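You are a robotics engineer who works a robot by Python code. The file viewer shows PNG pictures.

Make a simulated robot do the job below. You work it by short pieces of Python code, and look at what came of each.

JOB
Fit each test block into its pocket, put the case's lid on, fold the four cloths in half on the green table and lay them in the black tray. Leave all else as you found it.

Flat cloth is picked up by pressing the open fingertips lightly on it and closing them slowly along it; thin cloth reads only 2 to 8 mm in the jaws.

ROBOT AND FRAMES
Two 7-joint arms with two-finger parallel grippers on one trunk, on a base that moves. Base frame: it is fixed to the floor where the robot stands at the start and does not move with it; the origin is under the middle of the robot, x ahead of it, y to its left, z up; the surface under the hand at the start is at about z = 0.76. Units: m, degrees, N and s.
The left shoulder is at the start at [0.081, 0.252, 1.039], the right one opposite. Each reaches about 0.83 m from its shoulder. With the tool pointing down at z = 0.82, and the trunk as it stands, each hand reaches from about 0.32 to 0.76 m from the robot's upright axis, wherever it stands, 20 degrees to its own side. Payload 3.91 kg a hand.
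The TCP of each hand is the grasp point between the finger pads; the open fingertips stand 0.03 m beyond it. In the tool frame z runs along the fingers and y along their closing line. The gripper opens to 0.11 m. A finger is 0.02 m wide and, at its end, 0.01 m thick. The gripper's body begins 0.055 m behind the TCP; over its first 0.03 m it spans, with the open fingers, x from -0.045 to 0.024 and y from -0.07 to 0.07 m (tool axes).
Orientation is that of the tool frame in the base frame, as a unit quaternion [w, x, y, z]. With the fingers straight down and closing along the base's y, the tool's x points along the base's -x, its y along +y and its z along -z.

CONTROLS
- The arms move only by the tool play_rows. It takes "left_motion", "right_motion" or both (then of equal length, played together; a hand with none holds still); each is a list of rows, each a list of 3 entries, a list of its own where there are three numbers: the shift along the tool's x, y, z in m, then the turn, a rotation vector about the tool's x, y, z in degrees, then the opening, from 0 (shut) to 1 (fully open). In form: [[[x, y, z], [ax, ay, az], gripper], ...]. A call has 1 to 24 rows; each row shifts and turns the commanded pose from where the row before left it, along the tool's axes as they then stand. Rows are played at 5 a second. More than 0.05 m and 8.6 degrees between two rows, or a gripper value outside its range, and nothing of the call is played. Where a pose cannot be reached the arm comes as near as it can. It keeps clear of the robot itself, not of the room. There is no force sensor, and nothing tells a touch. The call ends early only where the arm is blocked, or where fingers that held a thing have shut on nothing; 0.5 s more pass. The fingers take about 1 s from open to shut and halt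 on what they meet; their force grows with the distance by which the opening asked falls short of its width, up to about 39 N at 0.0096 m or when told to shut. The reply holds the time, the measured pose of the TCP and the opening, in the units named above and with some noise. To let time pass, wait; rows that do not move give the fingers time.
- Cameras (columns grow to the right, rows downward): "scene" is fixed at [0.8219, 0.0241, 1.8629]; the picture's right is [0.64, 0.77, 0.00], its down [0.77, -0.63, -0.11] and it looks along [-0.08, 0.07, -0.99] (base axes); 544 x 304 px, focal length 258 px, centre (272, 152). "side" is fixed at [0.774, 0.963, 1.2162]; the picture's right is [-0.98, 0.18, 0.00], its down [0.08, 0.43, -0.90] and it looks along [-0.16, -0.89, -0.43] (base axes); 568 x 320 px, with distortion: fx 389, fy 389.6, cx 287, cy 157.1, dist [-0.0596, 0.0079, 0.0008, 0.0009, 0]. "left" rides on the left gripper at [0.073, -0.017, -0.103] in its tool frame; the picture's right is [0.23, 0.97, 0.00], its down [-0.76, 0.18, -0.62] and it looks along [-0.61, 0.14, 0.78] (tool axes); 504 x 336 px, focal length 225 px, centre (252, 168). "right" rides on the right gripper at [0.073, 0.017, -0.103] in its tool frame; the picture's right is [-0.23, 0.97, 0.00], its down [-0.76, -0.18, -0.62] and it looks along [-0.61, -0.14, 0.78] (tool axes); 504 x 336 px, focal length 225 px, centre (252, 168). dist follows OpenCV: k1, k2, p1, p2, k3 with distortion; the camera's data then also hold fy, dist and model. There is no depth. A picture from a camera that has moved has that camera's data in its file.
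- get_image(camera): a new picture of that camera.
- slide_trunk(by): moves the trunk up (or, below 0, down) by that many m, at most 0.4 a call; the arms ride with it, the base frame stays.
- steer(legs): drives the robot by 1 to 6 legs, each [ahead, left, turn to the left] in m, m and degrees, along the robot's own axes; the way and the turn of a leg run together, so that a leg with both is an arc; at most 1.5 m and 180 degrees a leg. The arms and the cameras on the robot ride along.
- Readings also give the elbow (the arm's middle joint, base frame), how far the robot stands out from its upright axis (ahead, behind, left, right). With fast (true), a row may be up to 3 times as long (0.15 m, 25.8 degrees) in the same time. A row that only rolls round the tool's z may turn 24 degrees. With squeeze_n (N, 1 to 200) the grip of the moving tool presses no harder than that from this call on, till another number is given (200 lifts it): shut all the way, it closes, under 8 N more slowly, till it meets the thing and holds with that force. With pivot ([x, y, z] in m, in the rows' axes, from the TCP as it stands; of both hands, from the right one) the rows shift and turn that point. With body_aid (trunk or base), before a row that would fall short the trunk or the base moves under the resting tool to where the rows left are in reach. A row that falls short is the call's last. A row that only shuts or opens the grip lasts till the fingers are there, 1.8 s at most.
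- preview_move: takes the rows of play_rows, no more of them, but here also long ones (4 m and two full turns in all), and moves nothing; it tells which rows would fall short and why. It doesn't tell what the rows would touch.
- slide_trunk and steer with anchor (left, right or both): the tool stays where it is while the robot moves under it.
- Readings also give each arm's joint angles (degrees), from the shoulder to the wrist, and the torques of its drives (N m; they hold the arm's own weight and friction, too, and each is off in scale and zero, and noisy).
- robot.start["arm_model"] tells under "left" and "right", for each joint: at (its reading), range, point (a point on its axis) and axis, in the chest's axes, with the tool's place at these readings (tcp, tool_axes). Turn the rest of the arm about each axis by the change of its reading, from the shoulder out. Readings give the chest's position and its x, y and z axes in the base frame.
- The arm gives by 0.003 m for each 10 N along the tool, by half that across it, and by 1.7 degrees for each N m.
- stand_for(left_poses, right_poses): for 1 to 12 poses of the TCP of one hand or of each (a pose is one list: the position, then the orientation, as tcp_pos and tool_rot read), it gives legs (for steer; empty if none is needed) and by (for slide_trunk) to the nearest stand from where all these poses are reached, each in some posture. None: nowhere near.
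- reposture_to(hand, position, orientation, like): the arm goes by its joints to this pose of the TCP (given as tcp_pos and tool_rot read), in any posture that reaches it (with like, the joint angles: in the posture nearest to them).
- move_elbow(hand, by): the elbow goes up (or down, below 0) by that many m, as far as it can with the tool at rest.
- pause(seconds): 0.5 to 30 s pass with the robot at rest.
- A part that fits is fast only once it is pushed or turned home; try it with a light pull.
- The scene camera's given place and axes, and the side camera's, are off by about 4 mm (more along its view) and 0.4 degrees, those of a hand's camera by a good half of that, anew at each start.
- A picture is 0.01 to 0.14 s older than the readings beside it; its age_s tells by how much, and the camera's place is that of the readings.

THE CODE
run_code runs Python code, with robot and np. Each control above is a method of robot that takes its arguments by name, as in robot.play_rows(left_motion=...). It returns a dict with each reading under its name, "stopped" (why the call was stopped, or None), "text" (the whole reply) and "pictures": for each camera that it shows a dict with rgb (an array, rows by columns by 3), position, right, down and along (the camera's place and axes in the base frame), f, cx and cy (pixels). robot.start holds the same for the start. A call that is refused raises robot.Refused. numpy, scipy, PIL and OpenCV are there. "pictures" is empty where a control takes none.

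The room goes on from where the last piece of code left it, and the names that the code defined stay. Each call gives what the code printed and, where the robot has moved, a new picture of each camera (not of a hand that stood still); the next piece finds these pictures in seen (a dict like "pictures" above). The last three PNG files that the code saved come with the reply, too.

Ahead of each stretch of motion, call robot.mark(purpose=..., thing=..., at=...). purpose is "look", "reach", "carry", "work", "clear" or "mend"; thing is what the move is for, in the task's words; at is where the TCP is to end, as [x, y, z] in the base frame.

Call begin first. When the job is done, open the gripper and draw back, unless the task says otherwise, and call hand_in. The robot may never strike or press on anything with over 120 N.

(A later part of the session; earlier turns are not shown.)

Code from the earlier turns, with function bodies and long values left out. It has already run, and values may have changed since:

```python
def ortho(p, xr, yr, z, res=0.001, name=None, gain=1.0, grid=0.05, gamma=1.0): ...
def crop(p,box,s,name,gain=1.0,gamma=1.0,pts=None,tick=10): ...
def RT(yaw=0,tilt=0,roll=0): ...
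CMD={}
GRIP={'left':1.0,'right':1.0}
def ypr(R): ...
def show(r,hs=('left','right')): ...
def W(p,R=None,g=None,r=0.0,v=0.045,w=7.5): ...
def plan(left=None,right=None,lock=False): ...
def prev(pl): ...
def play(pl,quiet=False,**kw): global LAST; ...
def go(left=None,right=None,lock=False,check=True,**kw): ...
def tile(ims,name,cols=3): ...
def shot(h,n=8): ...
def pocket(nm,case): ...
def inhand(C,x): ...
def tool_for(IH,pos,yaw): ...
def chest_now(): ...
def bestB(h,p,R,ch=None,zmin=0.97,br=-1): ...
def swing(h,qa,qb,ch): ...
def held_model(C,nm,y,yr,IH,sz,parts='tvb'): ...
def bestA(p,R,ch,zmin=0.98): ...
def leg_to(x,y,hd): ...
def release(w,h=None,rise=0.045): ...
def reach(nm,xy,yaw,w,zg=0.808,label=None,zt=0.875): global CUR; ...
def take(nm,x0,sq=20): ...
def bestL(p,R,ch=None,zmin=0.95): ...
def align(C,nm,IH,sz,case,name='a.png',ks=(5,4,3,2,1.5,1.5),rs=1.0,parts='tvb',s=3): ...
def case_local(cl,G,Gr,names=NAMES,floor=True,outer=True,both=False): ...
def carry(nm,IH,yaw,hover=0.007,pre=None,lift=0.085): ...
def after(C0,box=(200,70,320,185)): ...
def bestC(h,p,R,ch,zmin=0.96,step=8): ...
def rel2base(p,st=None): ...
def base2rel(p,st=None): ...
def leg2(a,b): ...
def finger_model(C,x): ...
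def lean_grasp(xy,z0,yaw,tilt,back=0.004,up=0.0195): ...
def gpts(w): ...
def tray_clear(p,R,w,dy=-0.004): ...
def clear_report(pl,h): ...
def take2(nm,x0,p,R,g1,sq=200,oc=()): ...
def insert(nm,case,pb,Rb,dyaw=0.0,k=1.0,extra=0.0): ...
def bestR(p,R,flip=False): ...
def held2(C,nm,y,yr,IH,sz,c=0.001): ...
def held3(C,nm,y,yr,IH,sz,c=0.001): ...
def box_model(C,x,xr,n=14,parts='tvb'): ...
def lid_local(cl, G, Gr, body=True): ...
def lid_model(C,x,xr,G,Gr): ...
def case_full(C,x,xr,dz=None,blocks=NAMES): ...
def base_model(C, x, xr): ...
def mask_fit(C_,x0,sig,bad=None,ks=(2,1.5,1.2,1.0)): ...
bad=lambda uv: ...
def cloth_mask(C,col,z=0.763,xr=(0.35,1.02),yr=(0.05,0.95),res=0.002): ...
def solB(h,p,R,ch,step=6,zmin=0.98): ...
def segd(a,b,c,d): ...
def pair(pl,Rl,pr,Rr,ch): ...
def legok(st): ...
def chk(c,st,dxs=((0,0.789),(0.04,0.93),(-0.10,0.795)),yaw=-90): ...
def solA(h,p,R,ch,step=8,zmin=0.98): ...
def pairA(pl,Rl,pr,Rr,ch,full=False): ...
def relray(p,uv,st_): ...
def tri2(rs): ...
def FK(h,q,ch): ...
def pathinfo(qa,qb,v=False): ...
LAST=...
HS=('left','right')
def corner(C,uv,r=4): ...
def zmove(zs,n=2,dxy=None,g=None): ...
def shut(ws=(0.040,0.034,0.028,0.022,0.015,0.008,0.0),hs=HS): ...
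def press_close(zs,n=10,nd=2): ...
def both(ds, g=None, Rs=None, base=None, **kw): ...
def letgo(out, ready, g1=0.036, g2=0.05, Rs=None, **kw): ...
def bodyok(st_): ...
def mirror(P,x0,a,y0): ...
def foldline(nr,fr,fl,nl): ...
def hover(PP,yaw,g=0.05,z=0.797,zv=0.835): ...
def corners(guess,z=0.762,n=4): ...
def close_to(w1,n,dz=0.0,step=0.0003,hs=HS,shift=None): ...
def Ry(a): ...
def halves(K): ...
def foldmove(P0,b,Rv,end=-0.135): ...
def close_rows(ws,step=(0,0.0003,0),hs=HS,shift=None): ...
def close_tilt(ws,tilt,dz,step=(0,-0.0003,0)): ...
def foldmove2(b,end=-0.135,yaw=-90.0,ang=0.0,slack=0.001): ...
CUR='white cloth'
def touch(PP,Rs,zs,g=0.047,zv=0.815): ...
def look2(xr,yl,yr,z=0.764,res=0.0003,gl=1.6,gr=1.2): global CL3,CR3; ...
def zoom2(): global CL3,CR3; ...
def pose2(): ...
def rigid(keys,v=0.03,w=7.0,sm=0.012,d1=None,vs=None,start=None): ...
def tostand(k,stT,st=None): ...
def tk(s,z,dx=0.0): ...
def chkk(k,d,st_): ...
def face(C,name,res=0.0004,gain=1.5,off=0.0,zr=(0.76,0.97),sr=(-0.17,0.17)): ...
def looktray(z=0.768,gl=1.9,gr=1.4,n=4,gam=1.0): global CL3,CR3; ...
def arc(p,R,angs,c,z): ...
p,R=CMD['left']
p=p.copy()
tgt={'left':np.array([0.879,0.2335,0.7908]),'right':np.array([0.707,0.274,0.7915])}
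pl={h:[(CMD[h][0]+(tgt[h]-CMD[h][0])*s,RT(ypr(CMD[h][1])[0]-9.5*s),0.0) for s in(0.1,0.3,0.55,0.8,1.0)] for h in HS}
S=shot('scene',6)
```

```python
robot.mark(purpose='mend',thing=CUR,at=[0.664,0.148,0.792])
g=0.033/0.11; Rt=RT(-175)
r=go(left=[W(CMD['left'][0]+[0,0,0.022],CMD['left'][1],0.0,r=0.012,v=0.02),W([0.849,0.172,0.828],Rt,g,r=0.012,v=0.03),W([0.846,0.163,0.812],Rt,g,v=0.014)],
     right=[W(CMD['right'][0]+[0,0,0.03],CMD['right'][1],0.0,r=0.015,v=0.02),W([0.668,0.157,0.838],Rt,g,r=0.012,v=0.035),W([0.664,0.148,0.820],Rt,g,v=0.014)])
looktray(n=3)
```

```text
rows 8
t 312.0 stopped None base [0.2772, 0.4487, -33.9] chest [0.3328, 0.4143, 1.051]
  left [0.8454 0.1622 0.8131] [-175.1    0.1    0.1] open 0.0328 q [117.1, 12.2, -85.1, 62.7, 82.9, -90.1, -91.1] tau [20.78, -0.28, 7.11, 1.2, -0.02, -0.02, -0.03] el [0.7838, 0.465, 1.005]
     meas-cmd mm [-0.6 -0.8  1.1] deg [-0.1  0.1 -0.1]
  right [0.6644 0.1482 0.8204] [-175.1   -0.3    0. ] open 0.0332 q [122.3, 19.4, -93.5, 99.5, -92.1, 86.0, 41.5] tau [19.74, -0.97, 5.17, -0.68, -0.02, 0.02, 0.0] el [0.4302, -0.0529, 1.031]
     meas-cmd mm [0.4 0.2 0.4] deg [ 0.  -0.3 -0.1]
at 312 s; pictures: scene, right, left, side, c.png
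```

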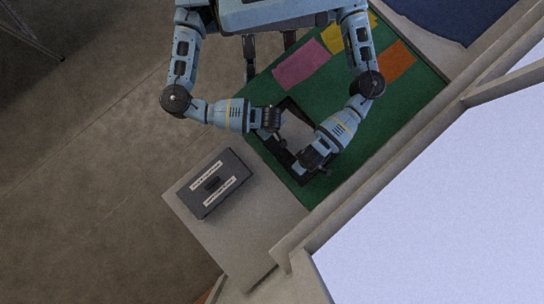

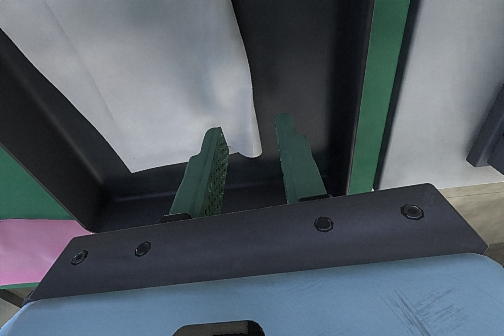

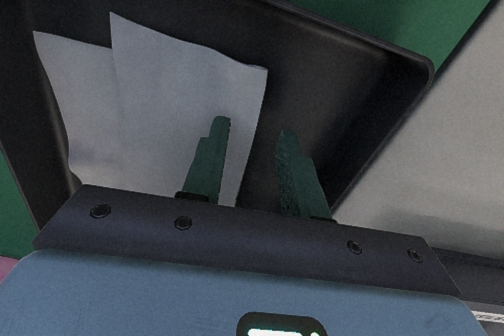

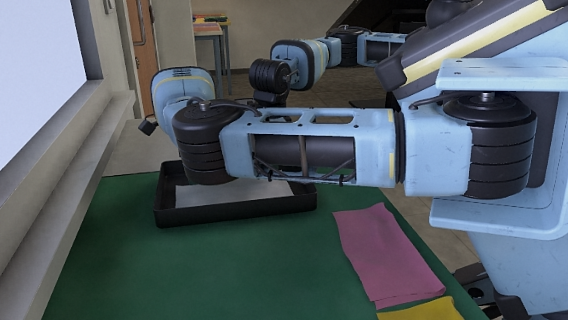

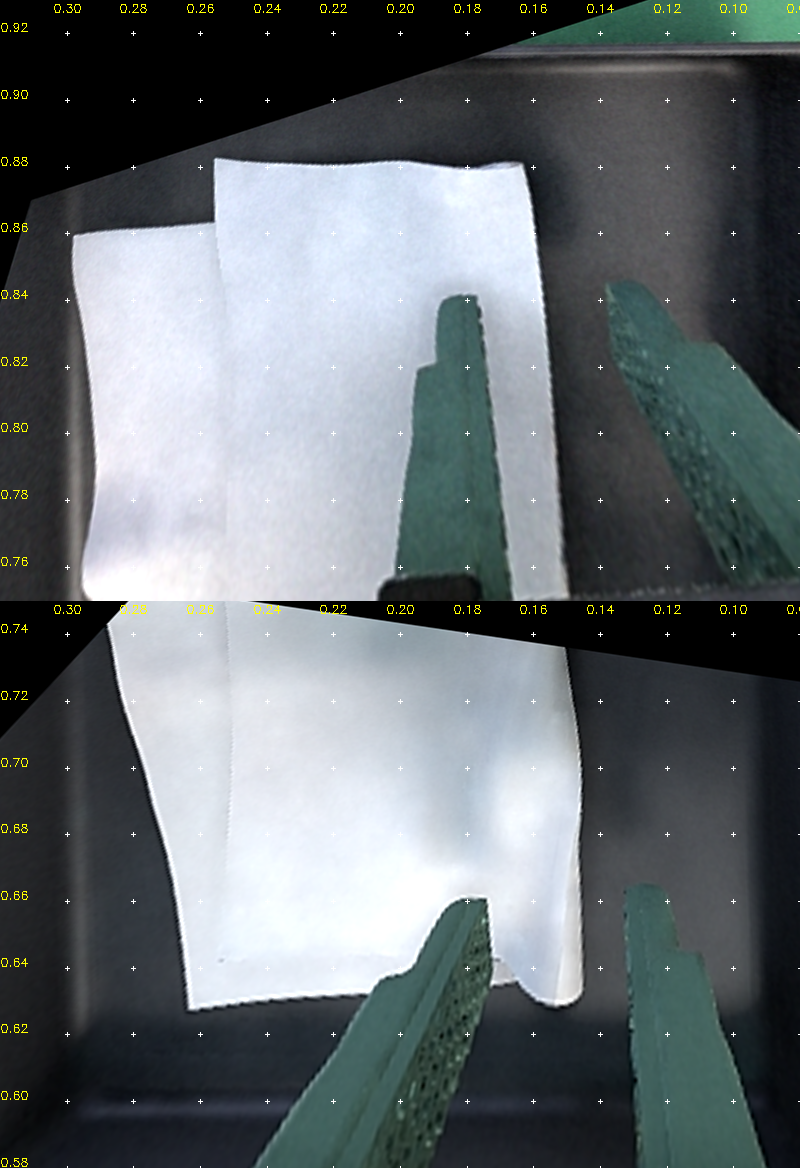

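```python
def crease_pinch(P,zs,Rs,w0,inward,stay=0.85,nd=3):
    # P: start centre of the open jaws; inward: unit xy towards the hem; the inner finger (nearly) stays put
    pl={}
    for h in HS:
        p,R=CMD[h]; q=np.r_[P[h],zs[h]]; u=np.r_[inward,0]; w=w0[h]; sh=stay[h] if isinstance(stay,dict) else stay
        top=q+[0,0,0.006]
        rows=[(p+(top-p)*s,Rs[h],(GRIP[h]+(w/0.11-GRIP[h])*s)) for s in np.linspace(0,1,nd)[1:]]+[(q,Rs[h],w/0.11),(q+u*0.0004,Rs[h],w/0.11)]
        for f in(0.85,0.7,0.55,0.4,0.2,0.0): rows.append((q+u*(0.0004+sh*(w-max(w*f,0.002))/2),Rs[h],w*f/0.11))
        pl[h]=rows
    return play(pl)
r=crease_pinch({'left':(0.846,0.1615),'right':(0.664,0.1495)},{'left':0.7915,'right':0.7928},{h:Rt for h in HS},{'left':0.033,'right':0.033},(-0.087,0.996))
looktray(n=3)
```

```text
rows 10
t 314.3 stopped None base [0.2772, 0.4487, -33.9] chest [0.3326, 0.4144, 1.051]
  left [0.8438 0.1736 0.7929] [-175.1    0.2    0.3] open 0.002 q [114.9, 14.5, -85.2, 66.0, 81.5, -88.6, -90.0] tau [19.42, 0.38, 6.13, 0.18, -0.22, -0.24, -0.11] el [0.7879, 0.4779, 0.993]
     meas-cmd mm [-1.  -1.4  1.4] deg [-0.4  0.2 -0.1]
  right [0.6634 0.1628 0.7947] [-175.2   -0.5   -0.1] open 0.0022 q [119.7, 17.7, -94.9, 99.4, -94.9, 84.1, 43.4] tau [17.14, -1.34, 4.39, 0.32, 0.14, 0.01, -0.04] el [0.4359, -0.046, 1.016]
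     meas-cmd mm [ 0.6 -0.2  1.9] deg [ 0.1 -0.5 -0.2]
at 314 s; pictures: scene, right, left, side, c.png
```

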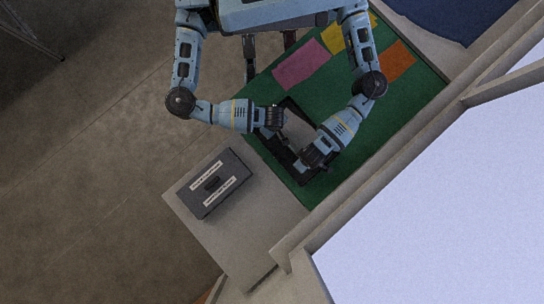

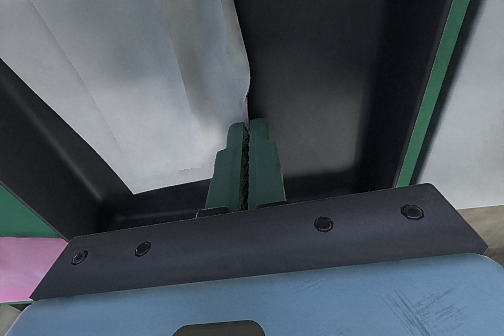

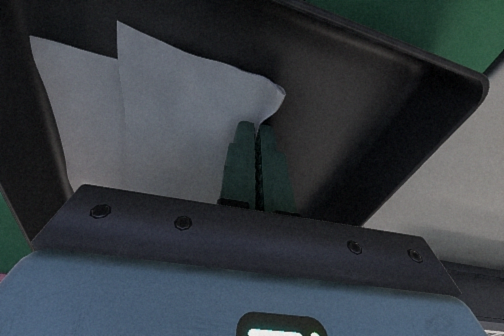

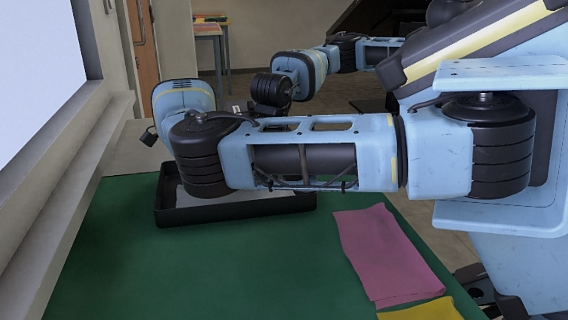

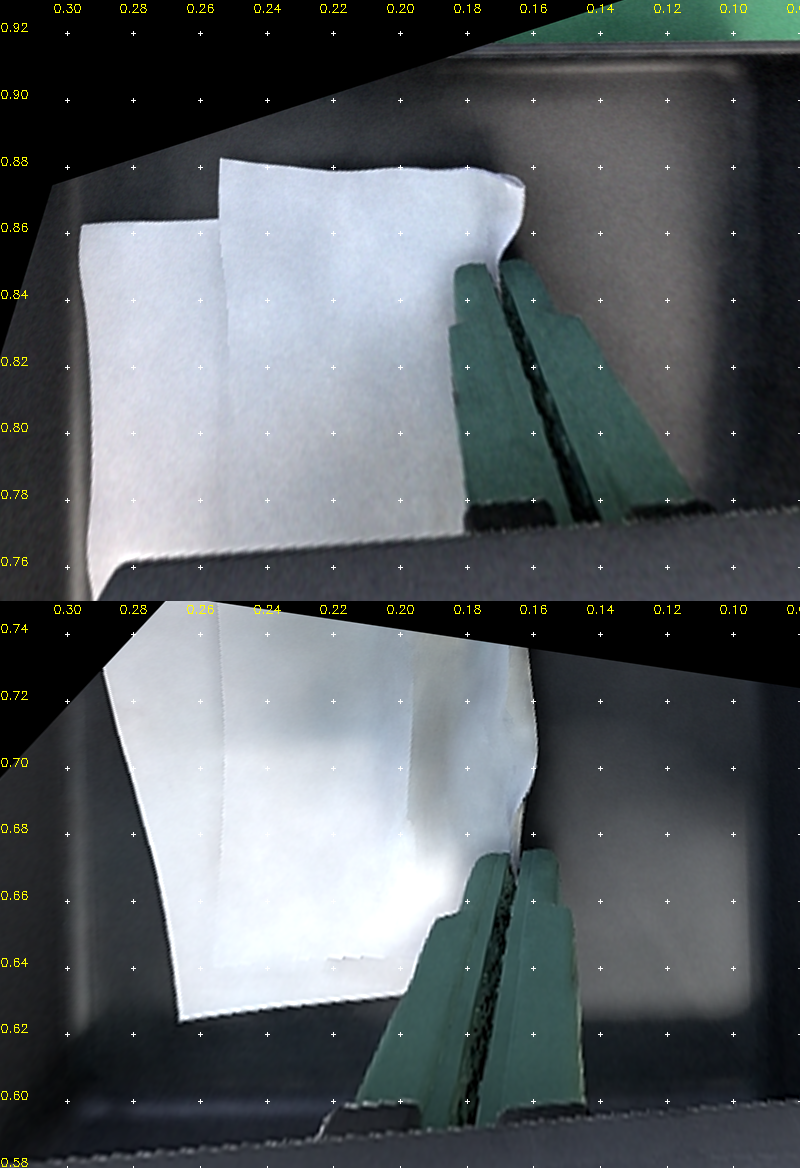

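```python
k0,d0=pose2(); print(k0,d0)
robot.mark(purpose='mend',thing=CUR,at=[0.652,0.258,0.89])
pl=rigid([(k0[0]-0.001,k0[1]+0.012,0.83,k0[3]+0.5),(k0[0]-0.005,k0[1]+0.05,0.873,k0[3]+2.5),(0.7405,0.2745,0.889,-79.5)],vs=[0.016,0.018,0.018],d1=0.180)
print(prev(pl),len(pl['left'])); r=play(pl)
CR3=shot('right',2); CL3=shot('left',2); D1=shot('side',2)
a=crop(CR3,(120,0,340,200),3.5,None,gain=1.3,tick=0); b=crop(CL3,(170,0,350,160),4.4,None,gain=1.8,tick=0); tile([b,a],'a.png',2)
crop(D1,(145,130,325,235),6,'b.png',gain=1.8,tick=0)
```

```text
[  0.7538   0.169    0.7921 -86.2277] 0.18239517537478883
every row is in reach 12
rows 12
t 317.0 stopped None base [0.2772, 0.4487, -33.9] chest [0.3328, 0.4142, 1.0515]
  left [0.8282 0.2908 0.8892] [-168.4    0.4    0.1] open 0.002 q [120.7, 35.8, -79.5, 96.3, 89.0, -98.8, -74.4] tau [19.16, -0.23, 7.61, 0.14, 0.0, -0.12, -0.02] el [0.8207, 0.5959, 1.032]
     meas-cmd mm [-0.8 -0.1  0.2] deg [-0.1  0.3 -0.1]
  right [0.6521 0.2584 0.8898] [-168.3   -0.3    0.3] open 0.0022 q [127.6, 6.6, -87.4, 101.8, -85.7, 92.1, 49.9] tau [17.58, 1.22, 4.95, -0.99, -0.08, -0.06, -0.17] el [0.4781, 0.0032, 1.0658]
     meas-cmd mm [0.1 0.3 0.8] deg [-0.2 -0.4 -0. ]
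at 317 s; pictures: scene, right, left, side, a.png, b.png
```

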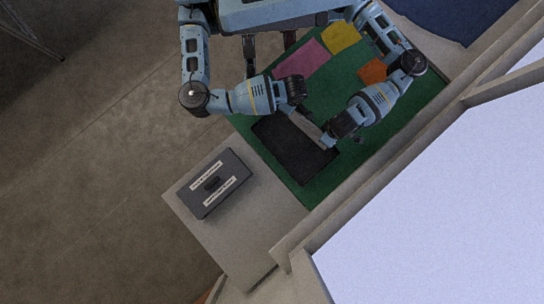

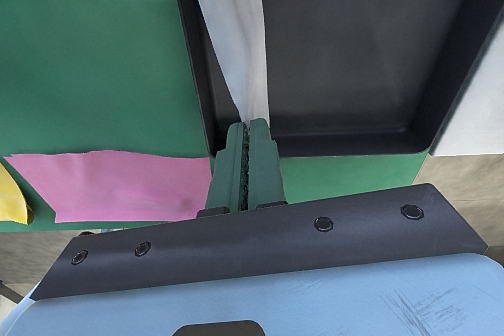

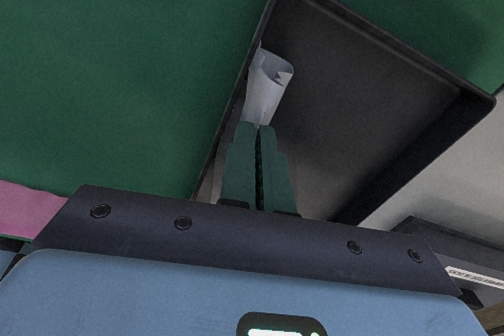

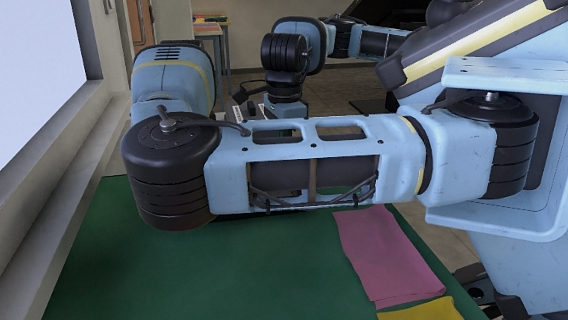

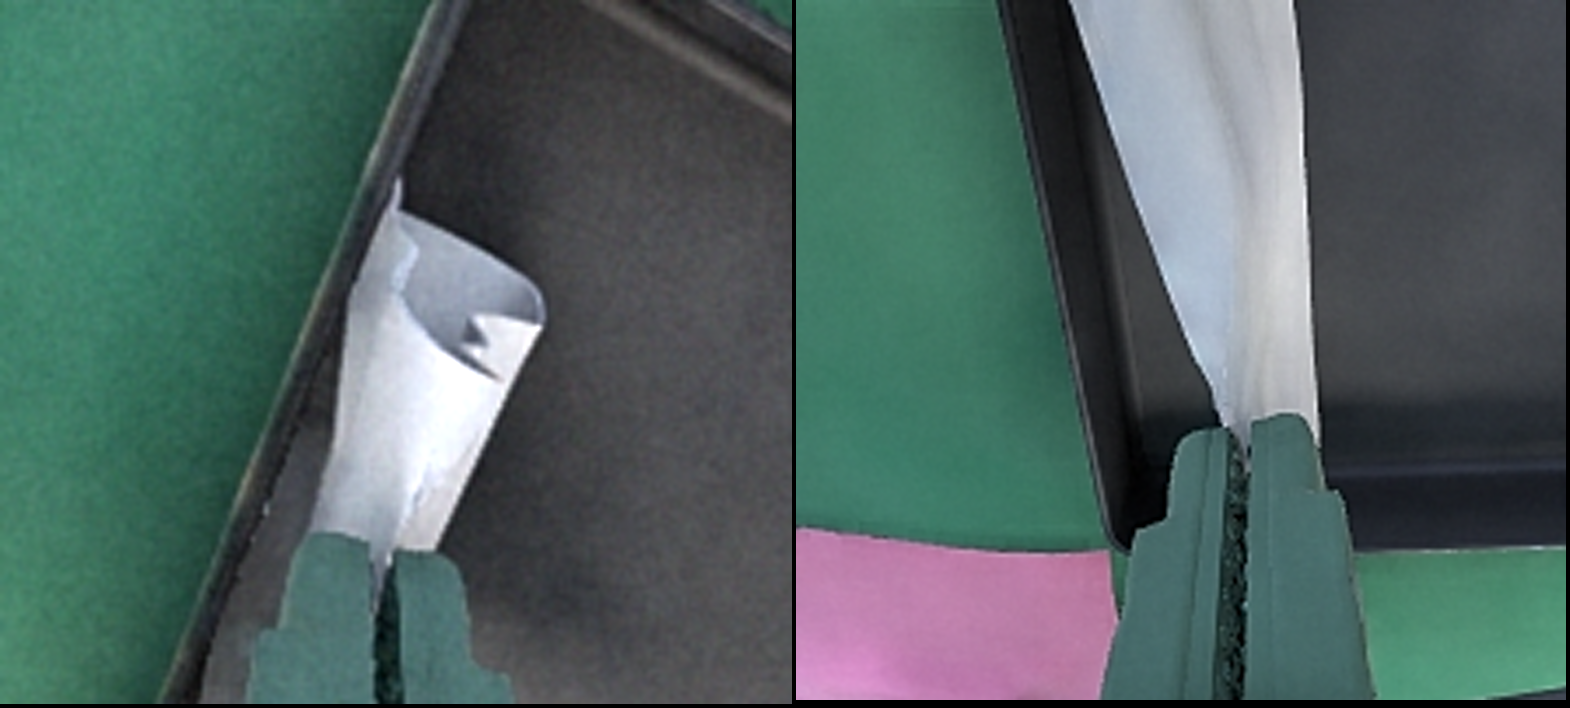

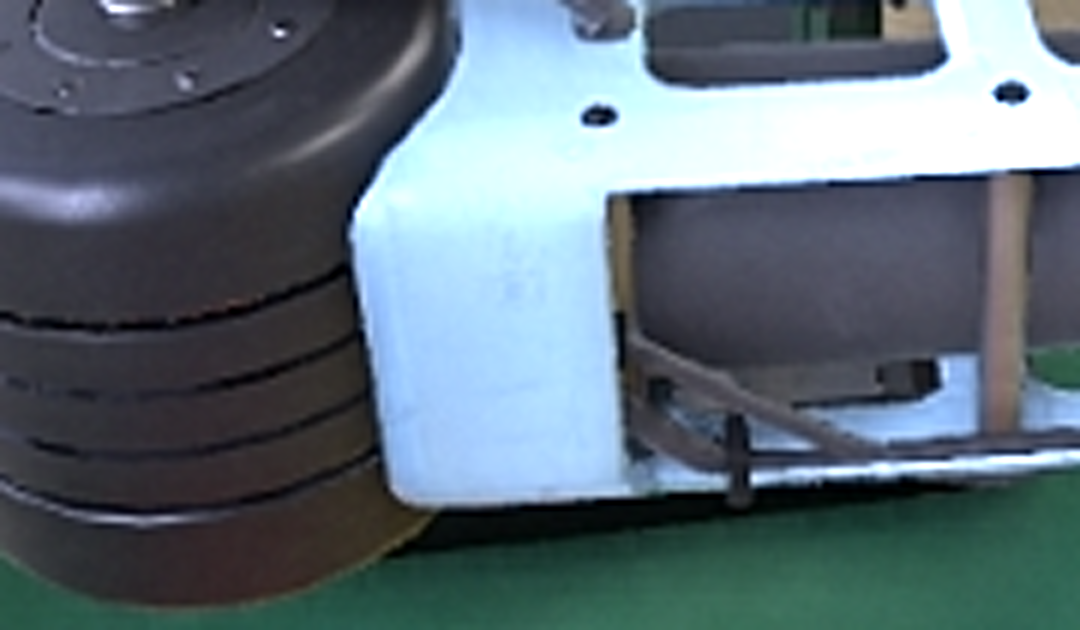

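```python
k0,d0=pose2(); n_=np.array([np.sin(np.radians(10.5)),-np.cos(np.radians(10.5))])
def kk(t,z,a=-79.5): return (k0[0]+n_[0]*t,k0[1]+n_[1]*t,z,a)
robot.mark(purpose='mend',thing=CUR,at=[0.666,0.182,0.803])
pl=rigid([kk(0.008,0.870),kk(0.066,0.812),kk(0.077,0.803)],vs=[0.012,0.016,0.01])
print(prev(pl),len(pl['left'])); r=play(pl); looktray(n=2)
```

```text
every row is in reach 11
rows 11
t 320.1 stopped None base [0.2772, 0.4487, -33.9] chest [0.3326, 0.4145, 1.0529]
  left [0.8426 0.2141 0.8031] [-168.5    0.     0.5] open 0.002 q [114.6, 22.5, -84.5, 77.6, 81.6, -89.9, -80.0] tau [20.2, -0.52, 7.26, 0.8, -0.07, 0.04, 0.01] el [0.805, 0.5218, 0.9959]
     meas-cmd mm [-0.4 -1.1  0.1] deg [-0.5 -0.  -0.2]
  right [0.6663 0.183  0.8033] [-168.3   -0.3    0.3] open 0.0022 q [120.3, 14.8, -94.6, 99.0, -94.2, 85.0, 38.9] tau [19.23, -0.44, 4.89, -0.12, -0.05, -0.02, -0.09] el [0.4479, -0.0339, 1.0209]
     meas-cmd mm [0.3 0.6 0.3] deg [-0.2 -0.4 -0. ]
at 320 s; pictures: scene, right, left, side, c.png
```

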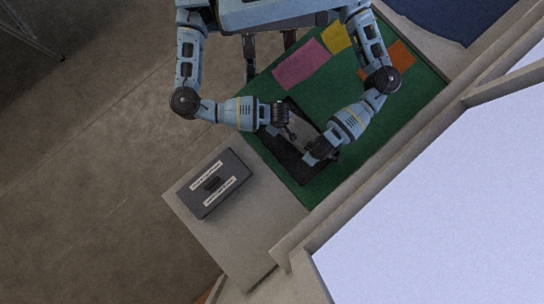

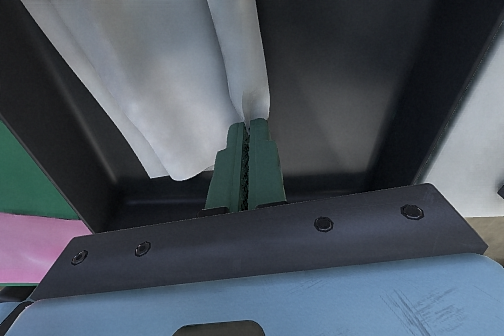

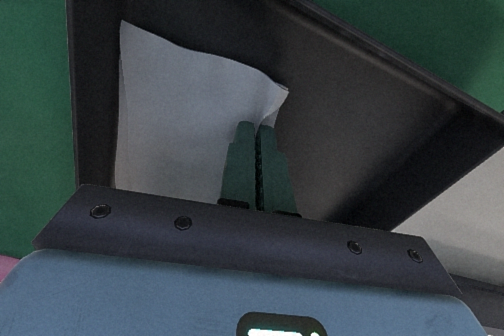

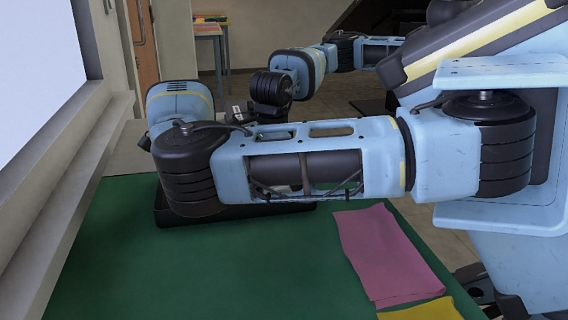

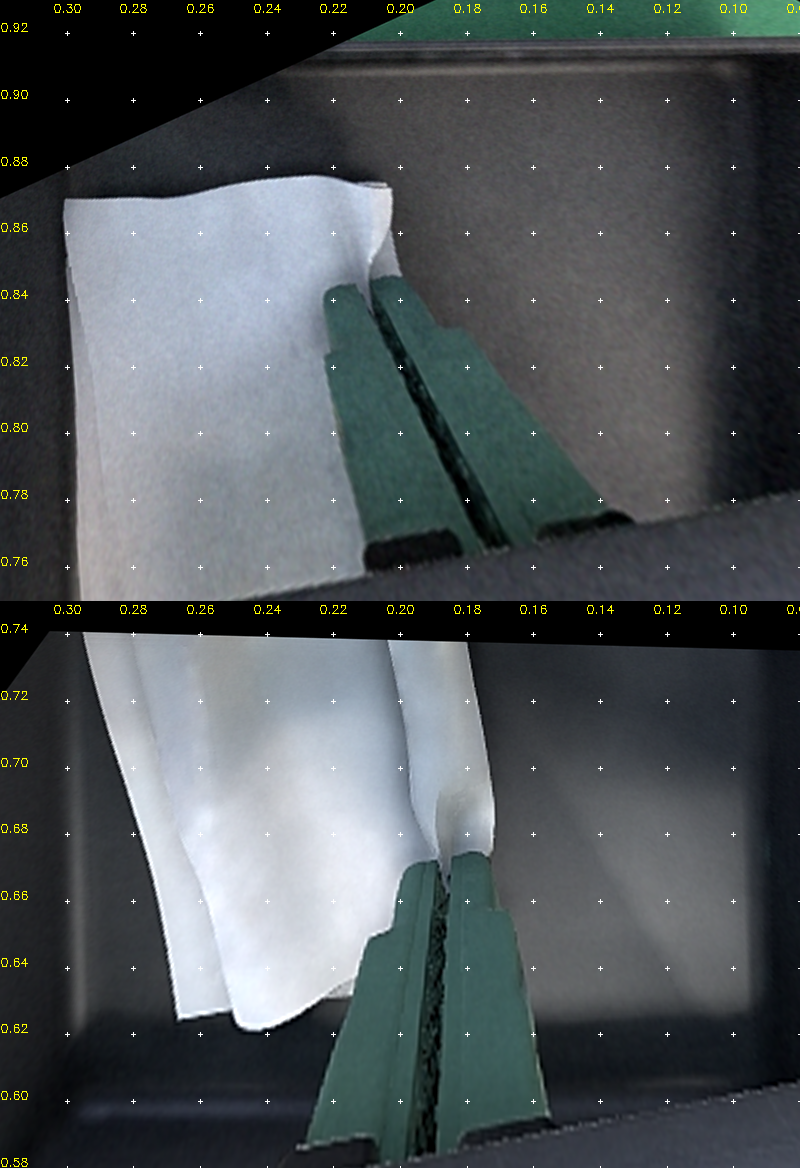

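```python
CR3=shot('right',6); D1=shot('side',6); CL3=shot('left',4)
a=crop(CR3,(60,40,290,210),5,'a.png',gain=1.25,gamma=1.6,tick=0)
crop(D1,(230,165,325,215),11,'b.png',gain=1.8,tick=0)
crop(CL3,(100,5,310,190),5,'c.png',gain=1.9,gamma=1.3,tick=0)
```

```text
at 320 s; pictures: a.png, b.png, c.png
```

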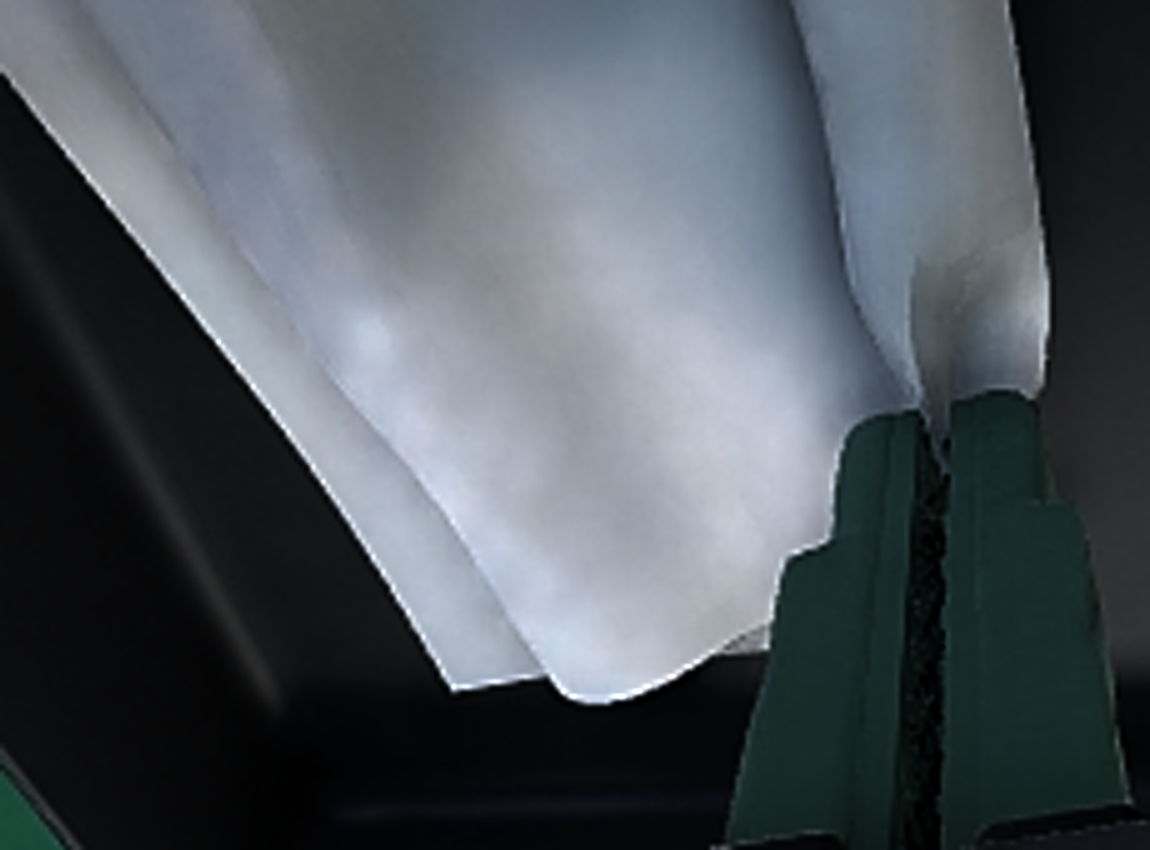

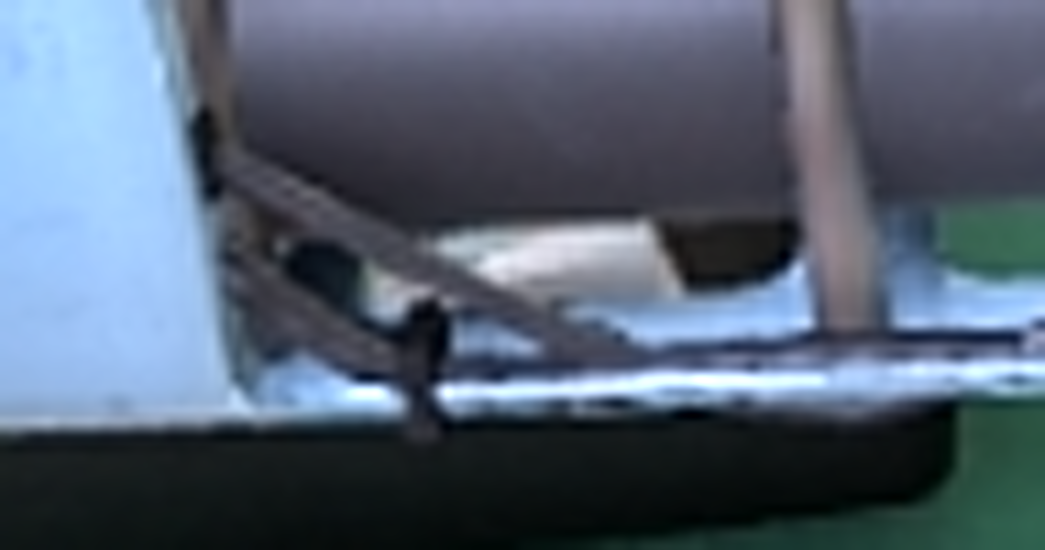

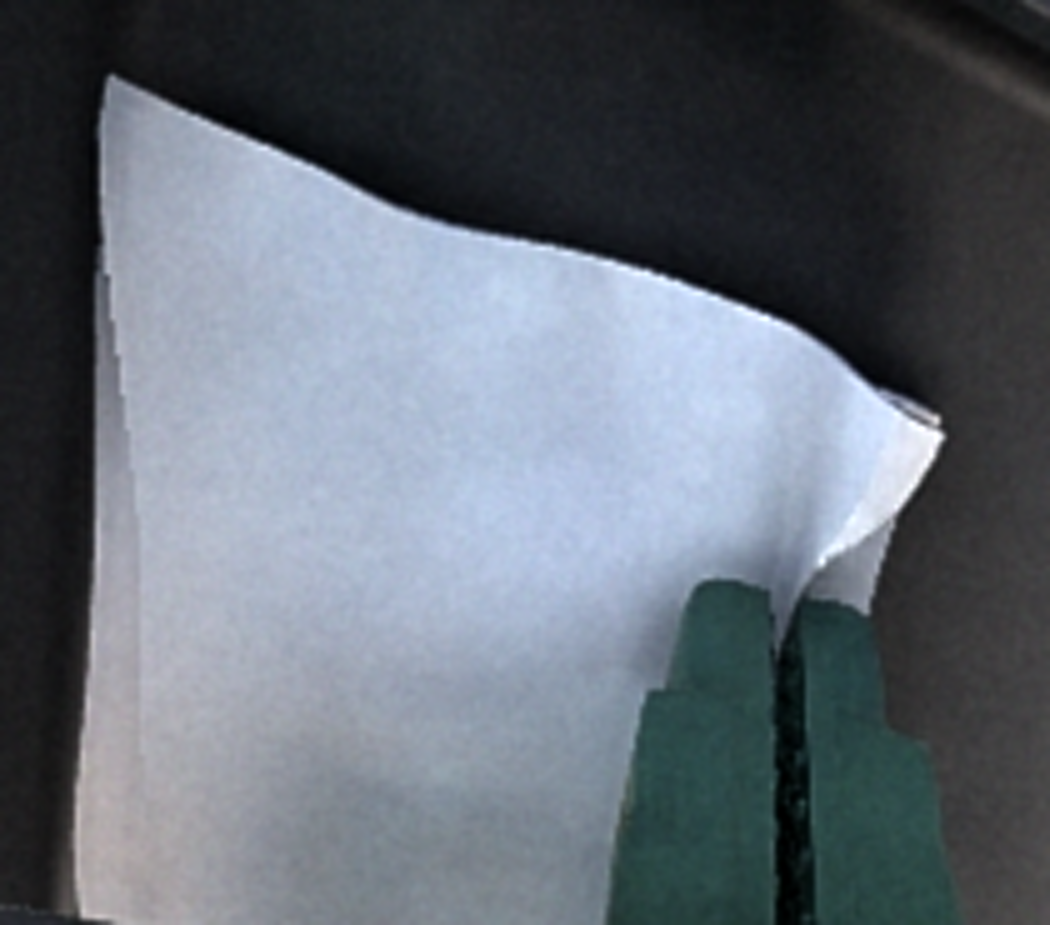

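```python
k0,d0=pose2(); print(k0,d0)
pl=rigid([(k0[0]+0.002,k0[1]-0.016,0.8025,k0[3]+4.8)],vs=[0.008])
print(prev(pl),len(pl['left']),[pl[h][-1][0] for h in HS]); r=play(pl); looktray(n=2)
```

```text
[  0.7545   0.1988   0.803  -79.5   ] 0.18000000000000008
every row is in reach 5 [array([0.8433, 0.2065, 0.8025]), array([0.6697, 0.159 , 0.8025])]
rows 5
t 321.5 stopped None base [0.2772, 0.4487, -33.9] chest [0.3327, 0.4144, 1.0528]
  left [0.8424 0.2052 0.8034] [-163.4    0.     0.3] open 0.002 q [114.6, 20.7, -84.1, 75.3, 81.3, -90.3, -75.5] tau [20.5, 0.22, 7.35, 1.0, -0.06, 0.0, -0.06] el [0.8009, 0.5121, 0.9948]
     meas-cmd mm [-0.9 -1.3  0.9] deg [-0.3 -0.   0. ]
  right [0.67   0.1591 0.8034] [-163.6   -0.2    0.1] open 0.0022 q [120.4, 17.2, -94.5, 97.6, -93.8, 84.9, 30.4] tau [18.97, -0.17, 5.14, 0.09, -0.14, -0.08, -0.03] el [0.4381, -0.044, 1.0221]
     meas-cmd mm [0.3 0.1 0.9] deg [-0.1 -0.2 -0.1]
at 322 s; pictures: scene, right, left, side, c.png
```

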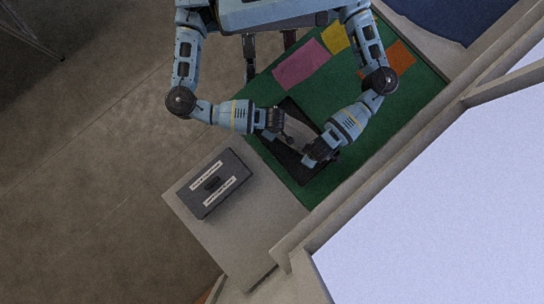

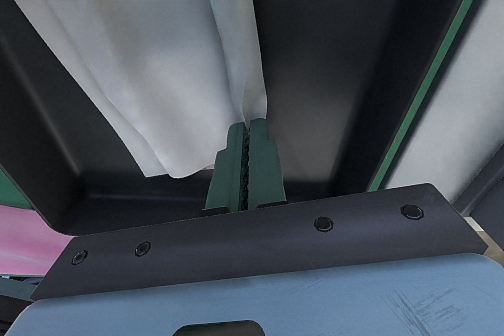

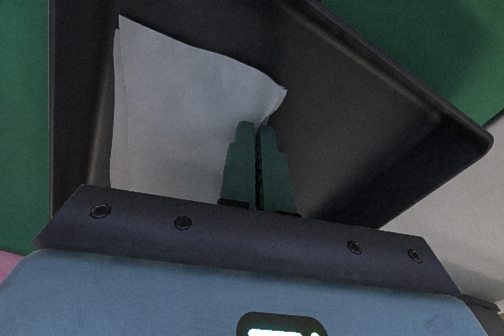

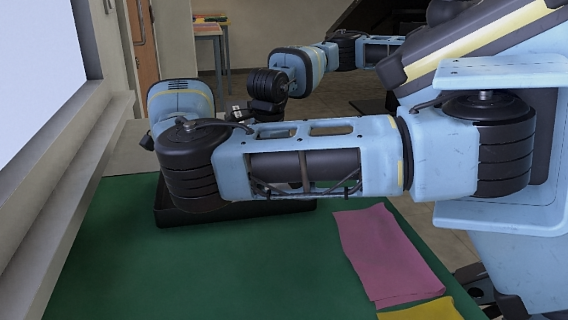

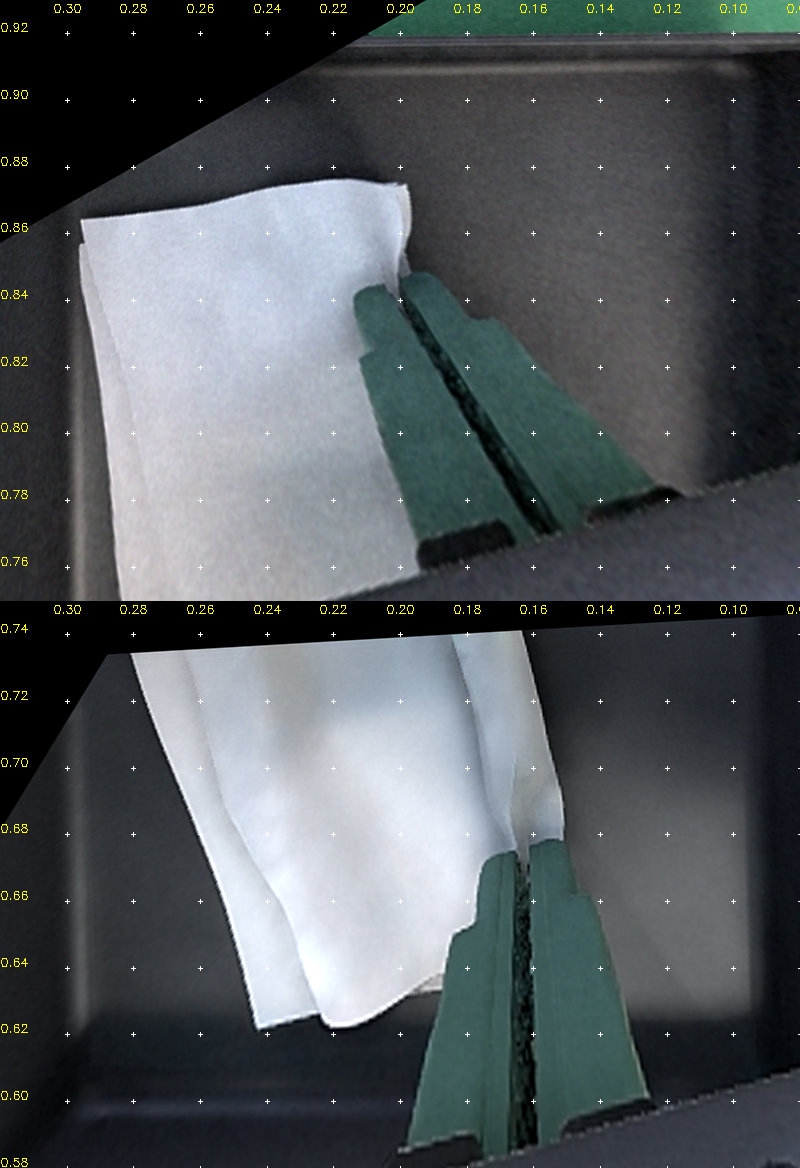

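```python
def two(keys,vs,d=0.18,y0=-179.0):
    wp={h:[] for h in HS}
    for i,(L,Rr) in enumerate(keys):
        L=np.array(L,float); Rr=np.array(Rr,float); c=(L+Rr)/2; v=L-Rr; v*=d/np.linalg.norm(v); a=np.degrees(np.arctan2(v[1],v[0]))
        for h,s in(('left',1),('right',-1)): wp[h].append(W(c+s*v/2,RT(y0+a),0.0,r=0.006 if i<len(keys)-1 else 0,v=vs[i]))
    pl=plan(left=wp['left'],right=wp['right'],lock=True)
    print([round(float(np.linalg.norm(a[0]-b[0])),4) for a,b in zip(pl['left'],pl['right'])],prev(pl))
    return pl
robot.mark(purpose='mend',thing=CUR,at=[0.658,0.282,0.916])
pl=two([((0.842,0.222,0.835),(0.667,0.180,0.845)),((0.839,0.255,0.875),(0.662,0.228,0.897)),((0.836,0.291,0.892),(0.658,0.280,0.917))],[0.018,0.022,0.02])
r=play(pl)
CR3=shot('right',2); CL3=shot('left',2); S=shot('scene',2)
a=crop(CR3,(120,0,340,200),3.5,None,gain=1.3,tick=0); b=crop(CL3,(170,0,350,160),4.4,None,gain=1.8,tick=0); tile([b,a],'a.png',2)
crop(S,(260,85,350,170),9,'b.png',gain=1.8,tick=0)
```

```text
[0.18, 0.1799, 0.1799, 0.1799, 0.1798, 0.1798, 0.18, 0.1799, 0.1798, 0.1799, 0.18] every row is in reach
rows 11
t 324.2 stopped None base [0.2772, 0.4487, -33.9] chest [0.3329, 0.4144, 1.0517]
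  left [0.8354 0.2905 0.8919] [-175.4    0.2    0.4] open 0.002 q [121.5, 35.9, -80.2, 94.9, 89.4, -98.3, -82.7] tau [18.71, -0.11, 7.86, 0.48, 0.0, -0.13, -0.09] el [0.8211, 0.597, 1.0361]
     meas-cmd mm [-0.6 -0.5 -0.1] deg [-0.5  0.2  0. ]
  right [0.6581 0.2803 0.9175] [-175.5   -0.4    0.2] open 0.0022 q [131.3, 2.8, -86.3, 98.5, -82.1, 92.8, 57.8] tau [16.94, 1.85, 5.01, -1.15, -0.08, -0.1, -0.17] el [0.4881, 0.023, 1.0881]
     meas-cmd mm [0.1 0.3 0.5] deg [-0.2 -0.5 -0.1]
at 325 s; pictures: scene, right, left, side, a.png, b.png
```

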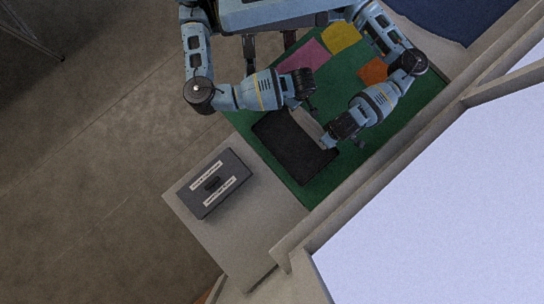

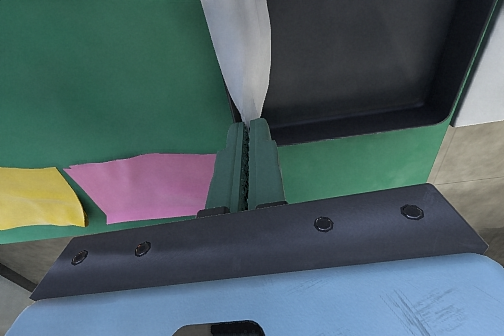

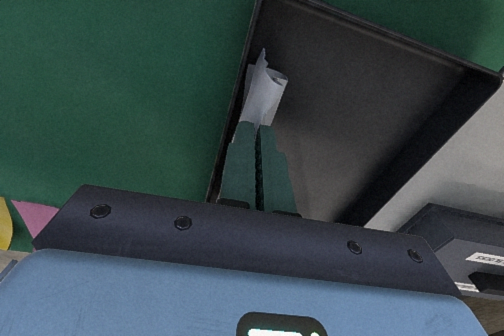

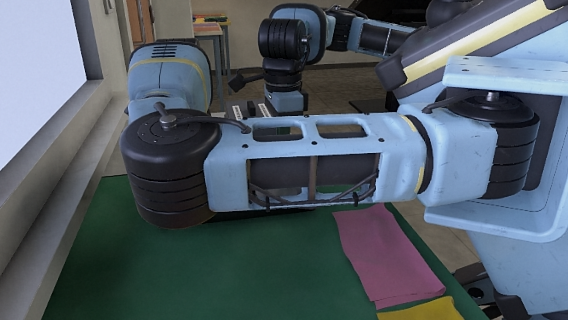

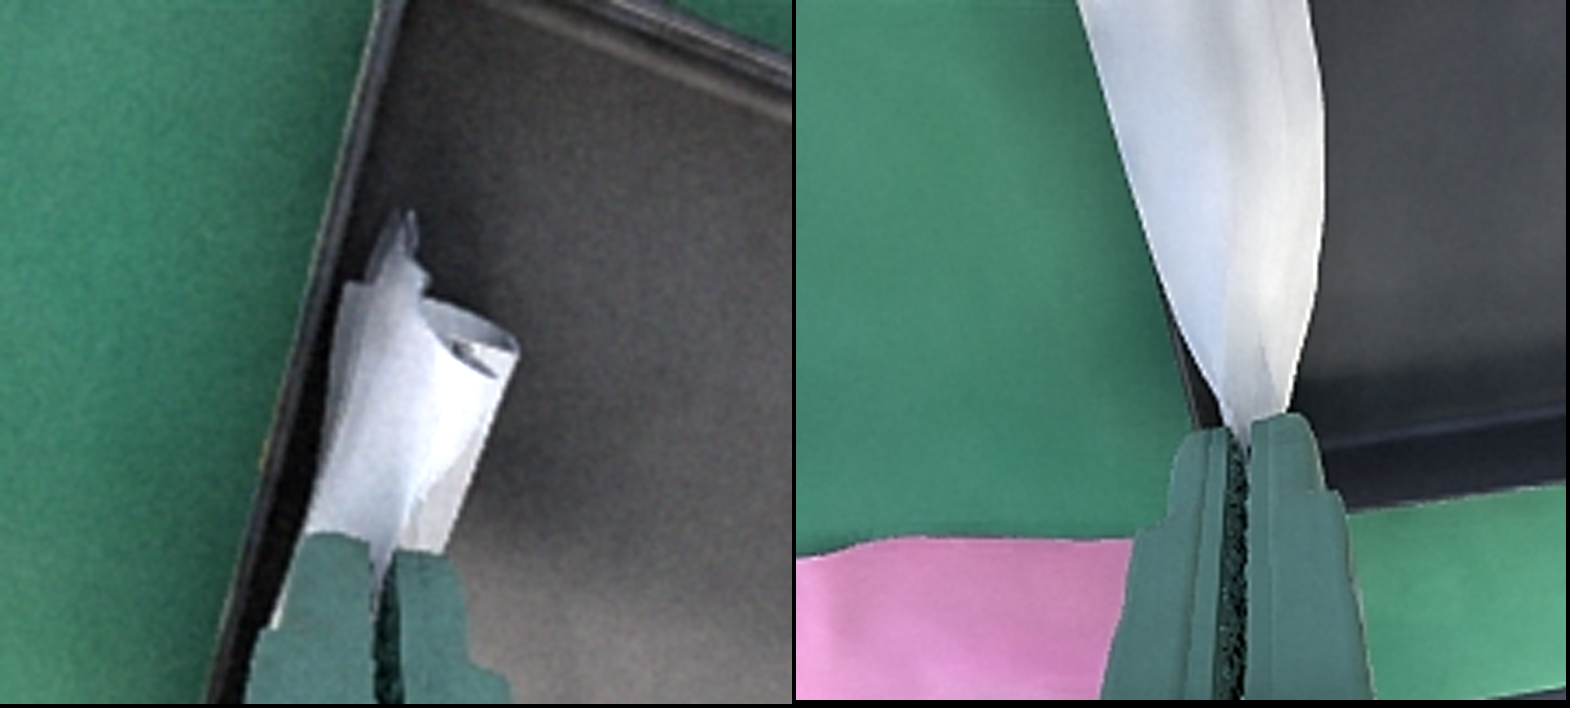

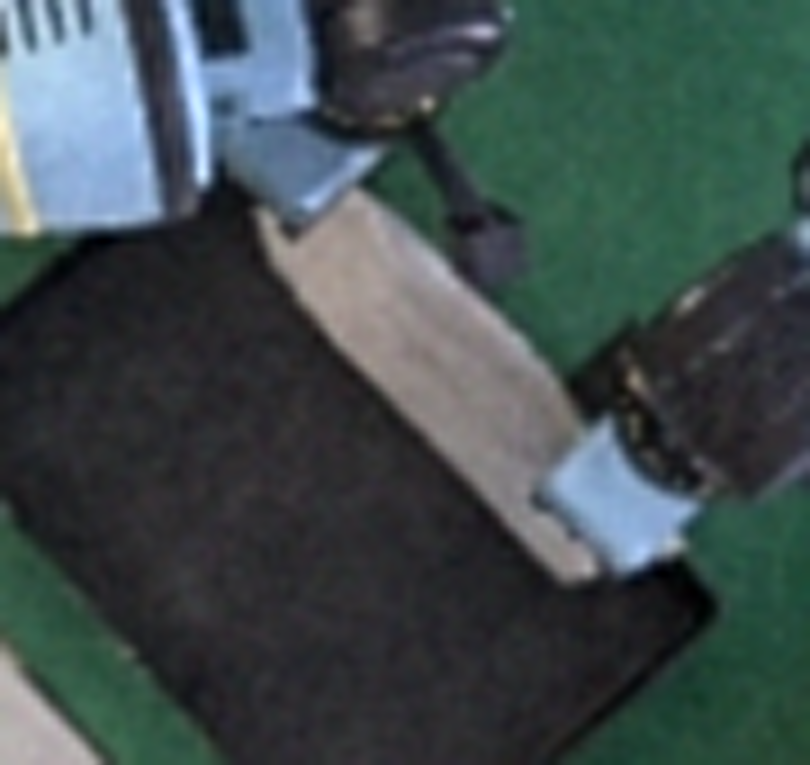

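```python
robot.mark(purpose='mend',thing=CUR,at=[0.665,0.160,0.803])
pl=two([((0.837,0.290,0.880),(0.659,0.263,0.900)),((0.838,0.272,0.862),(0.661,0.238,0.875)),((0.840,0.218,0.812),(0.666,0.174,0.814)),((0.840,0.204,0.803),(0.666,0.160,0.803))],[0.014,0.016,0.018,0.012])
r=play(pl); looktray(n=2)
```

```text
[0.1799, 0.1798, 0.18, 0.1799, 0.18, 0.1799, 0.1798, 0.1799, 0.1799, 0.18, 0.18, 0.18] every row is in reach
rows 12
t 327.5 stopped None base [0.2772, 0.4487, -33.9] chest [0.333, 0.4144, 1.0512]
  left [0.8392 0.2029 0.8043] [-164.9   -0.1    0.4] open 0.002 q [115.4, 20.6, -85.0, 75.8, 81.8, -89.8, -76.3] tau [19.81, 0.25, 7.13, 1.08, -0.14, 0.06, 0.01] el [0.8021, 0.511, 0.997]
     meas-cmd mm [-1.1 -1.2  1.3] deg [-0.3 -0.2 -0.1]
  right [0.6664 0.1601 0.804 ] [-164.9   -0.2    0. ] open 0.0022 q [120.6, 17.5, -94.4, 98.6, -93.8, 85.1, 32.4] tau [18.39, 0.32, 4.81, -0.13, -0.14, -0.1, -0.09] el [0.437, -0.0452, 1.0211]
     meas-cmd mm [0.7 0.2 1. ] deg [ 0.  -0.2 -0.1]
at 328 s; pictures: scene, right, left, side, c.png
```

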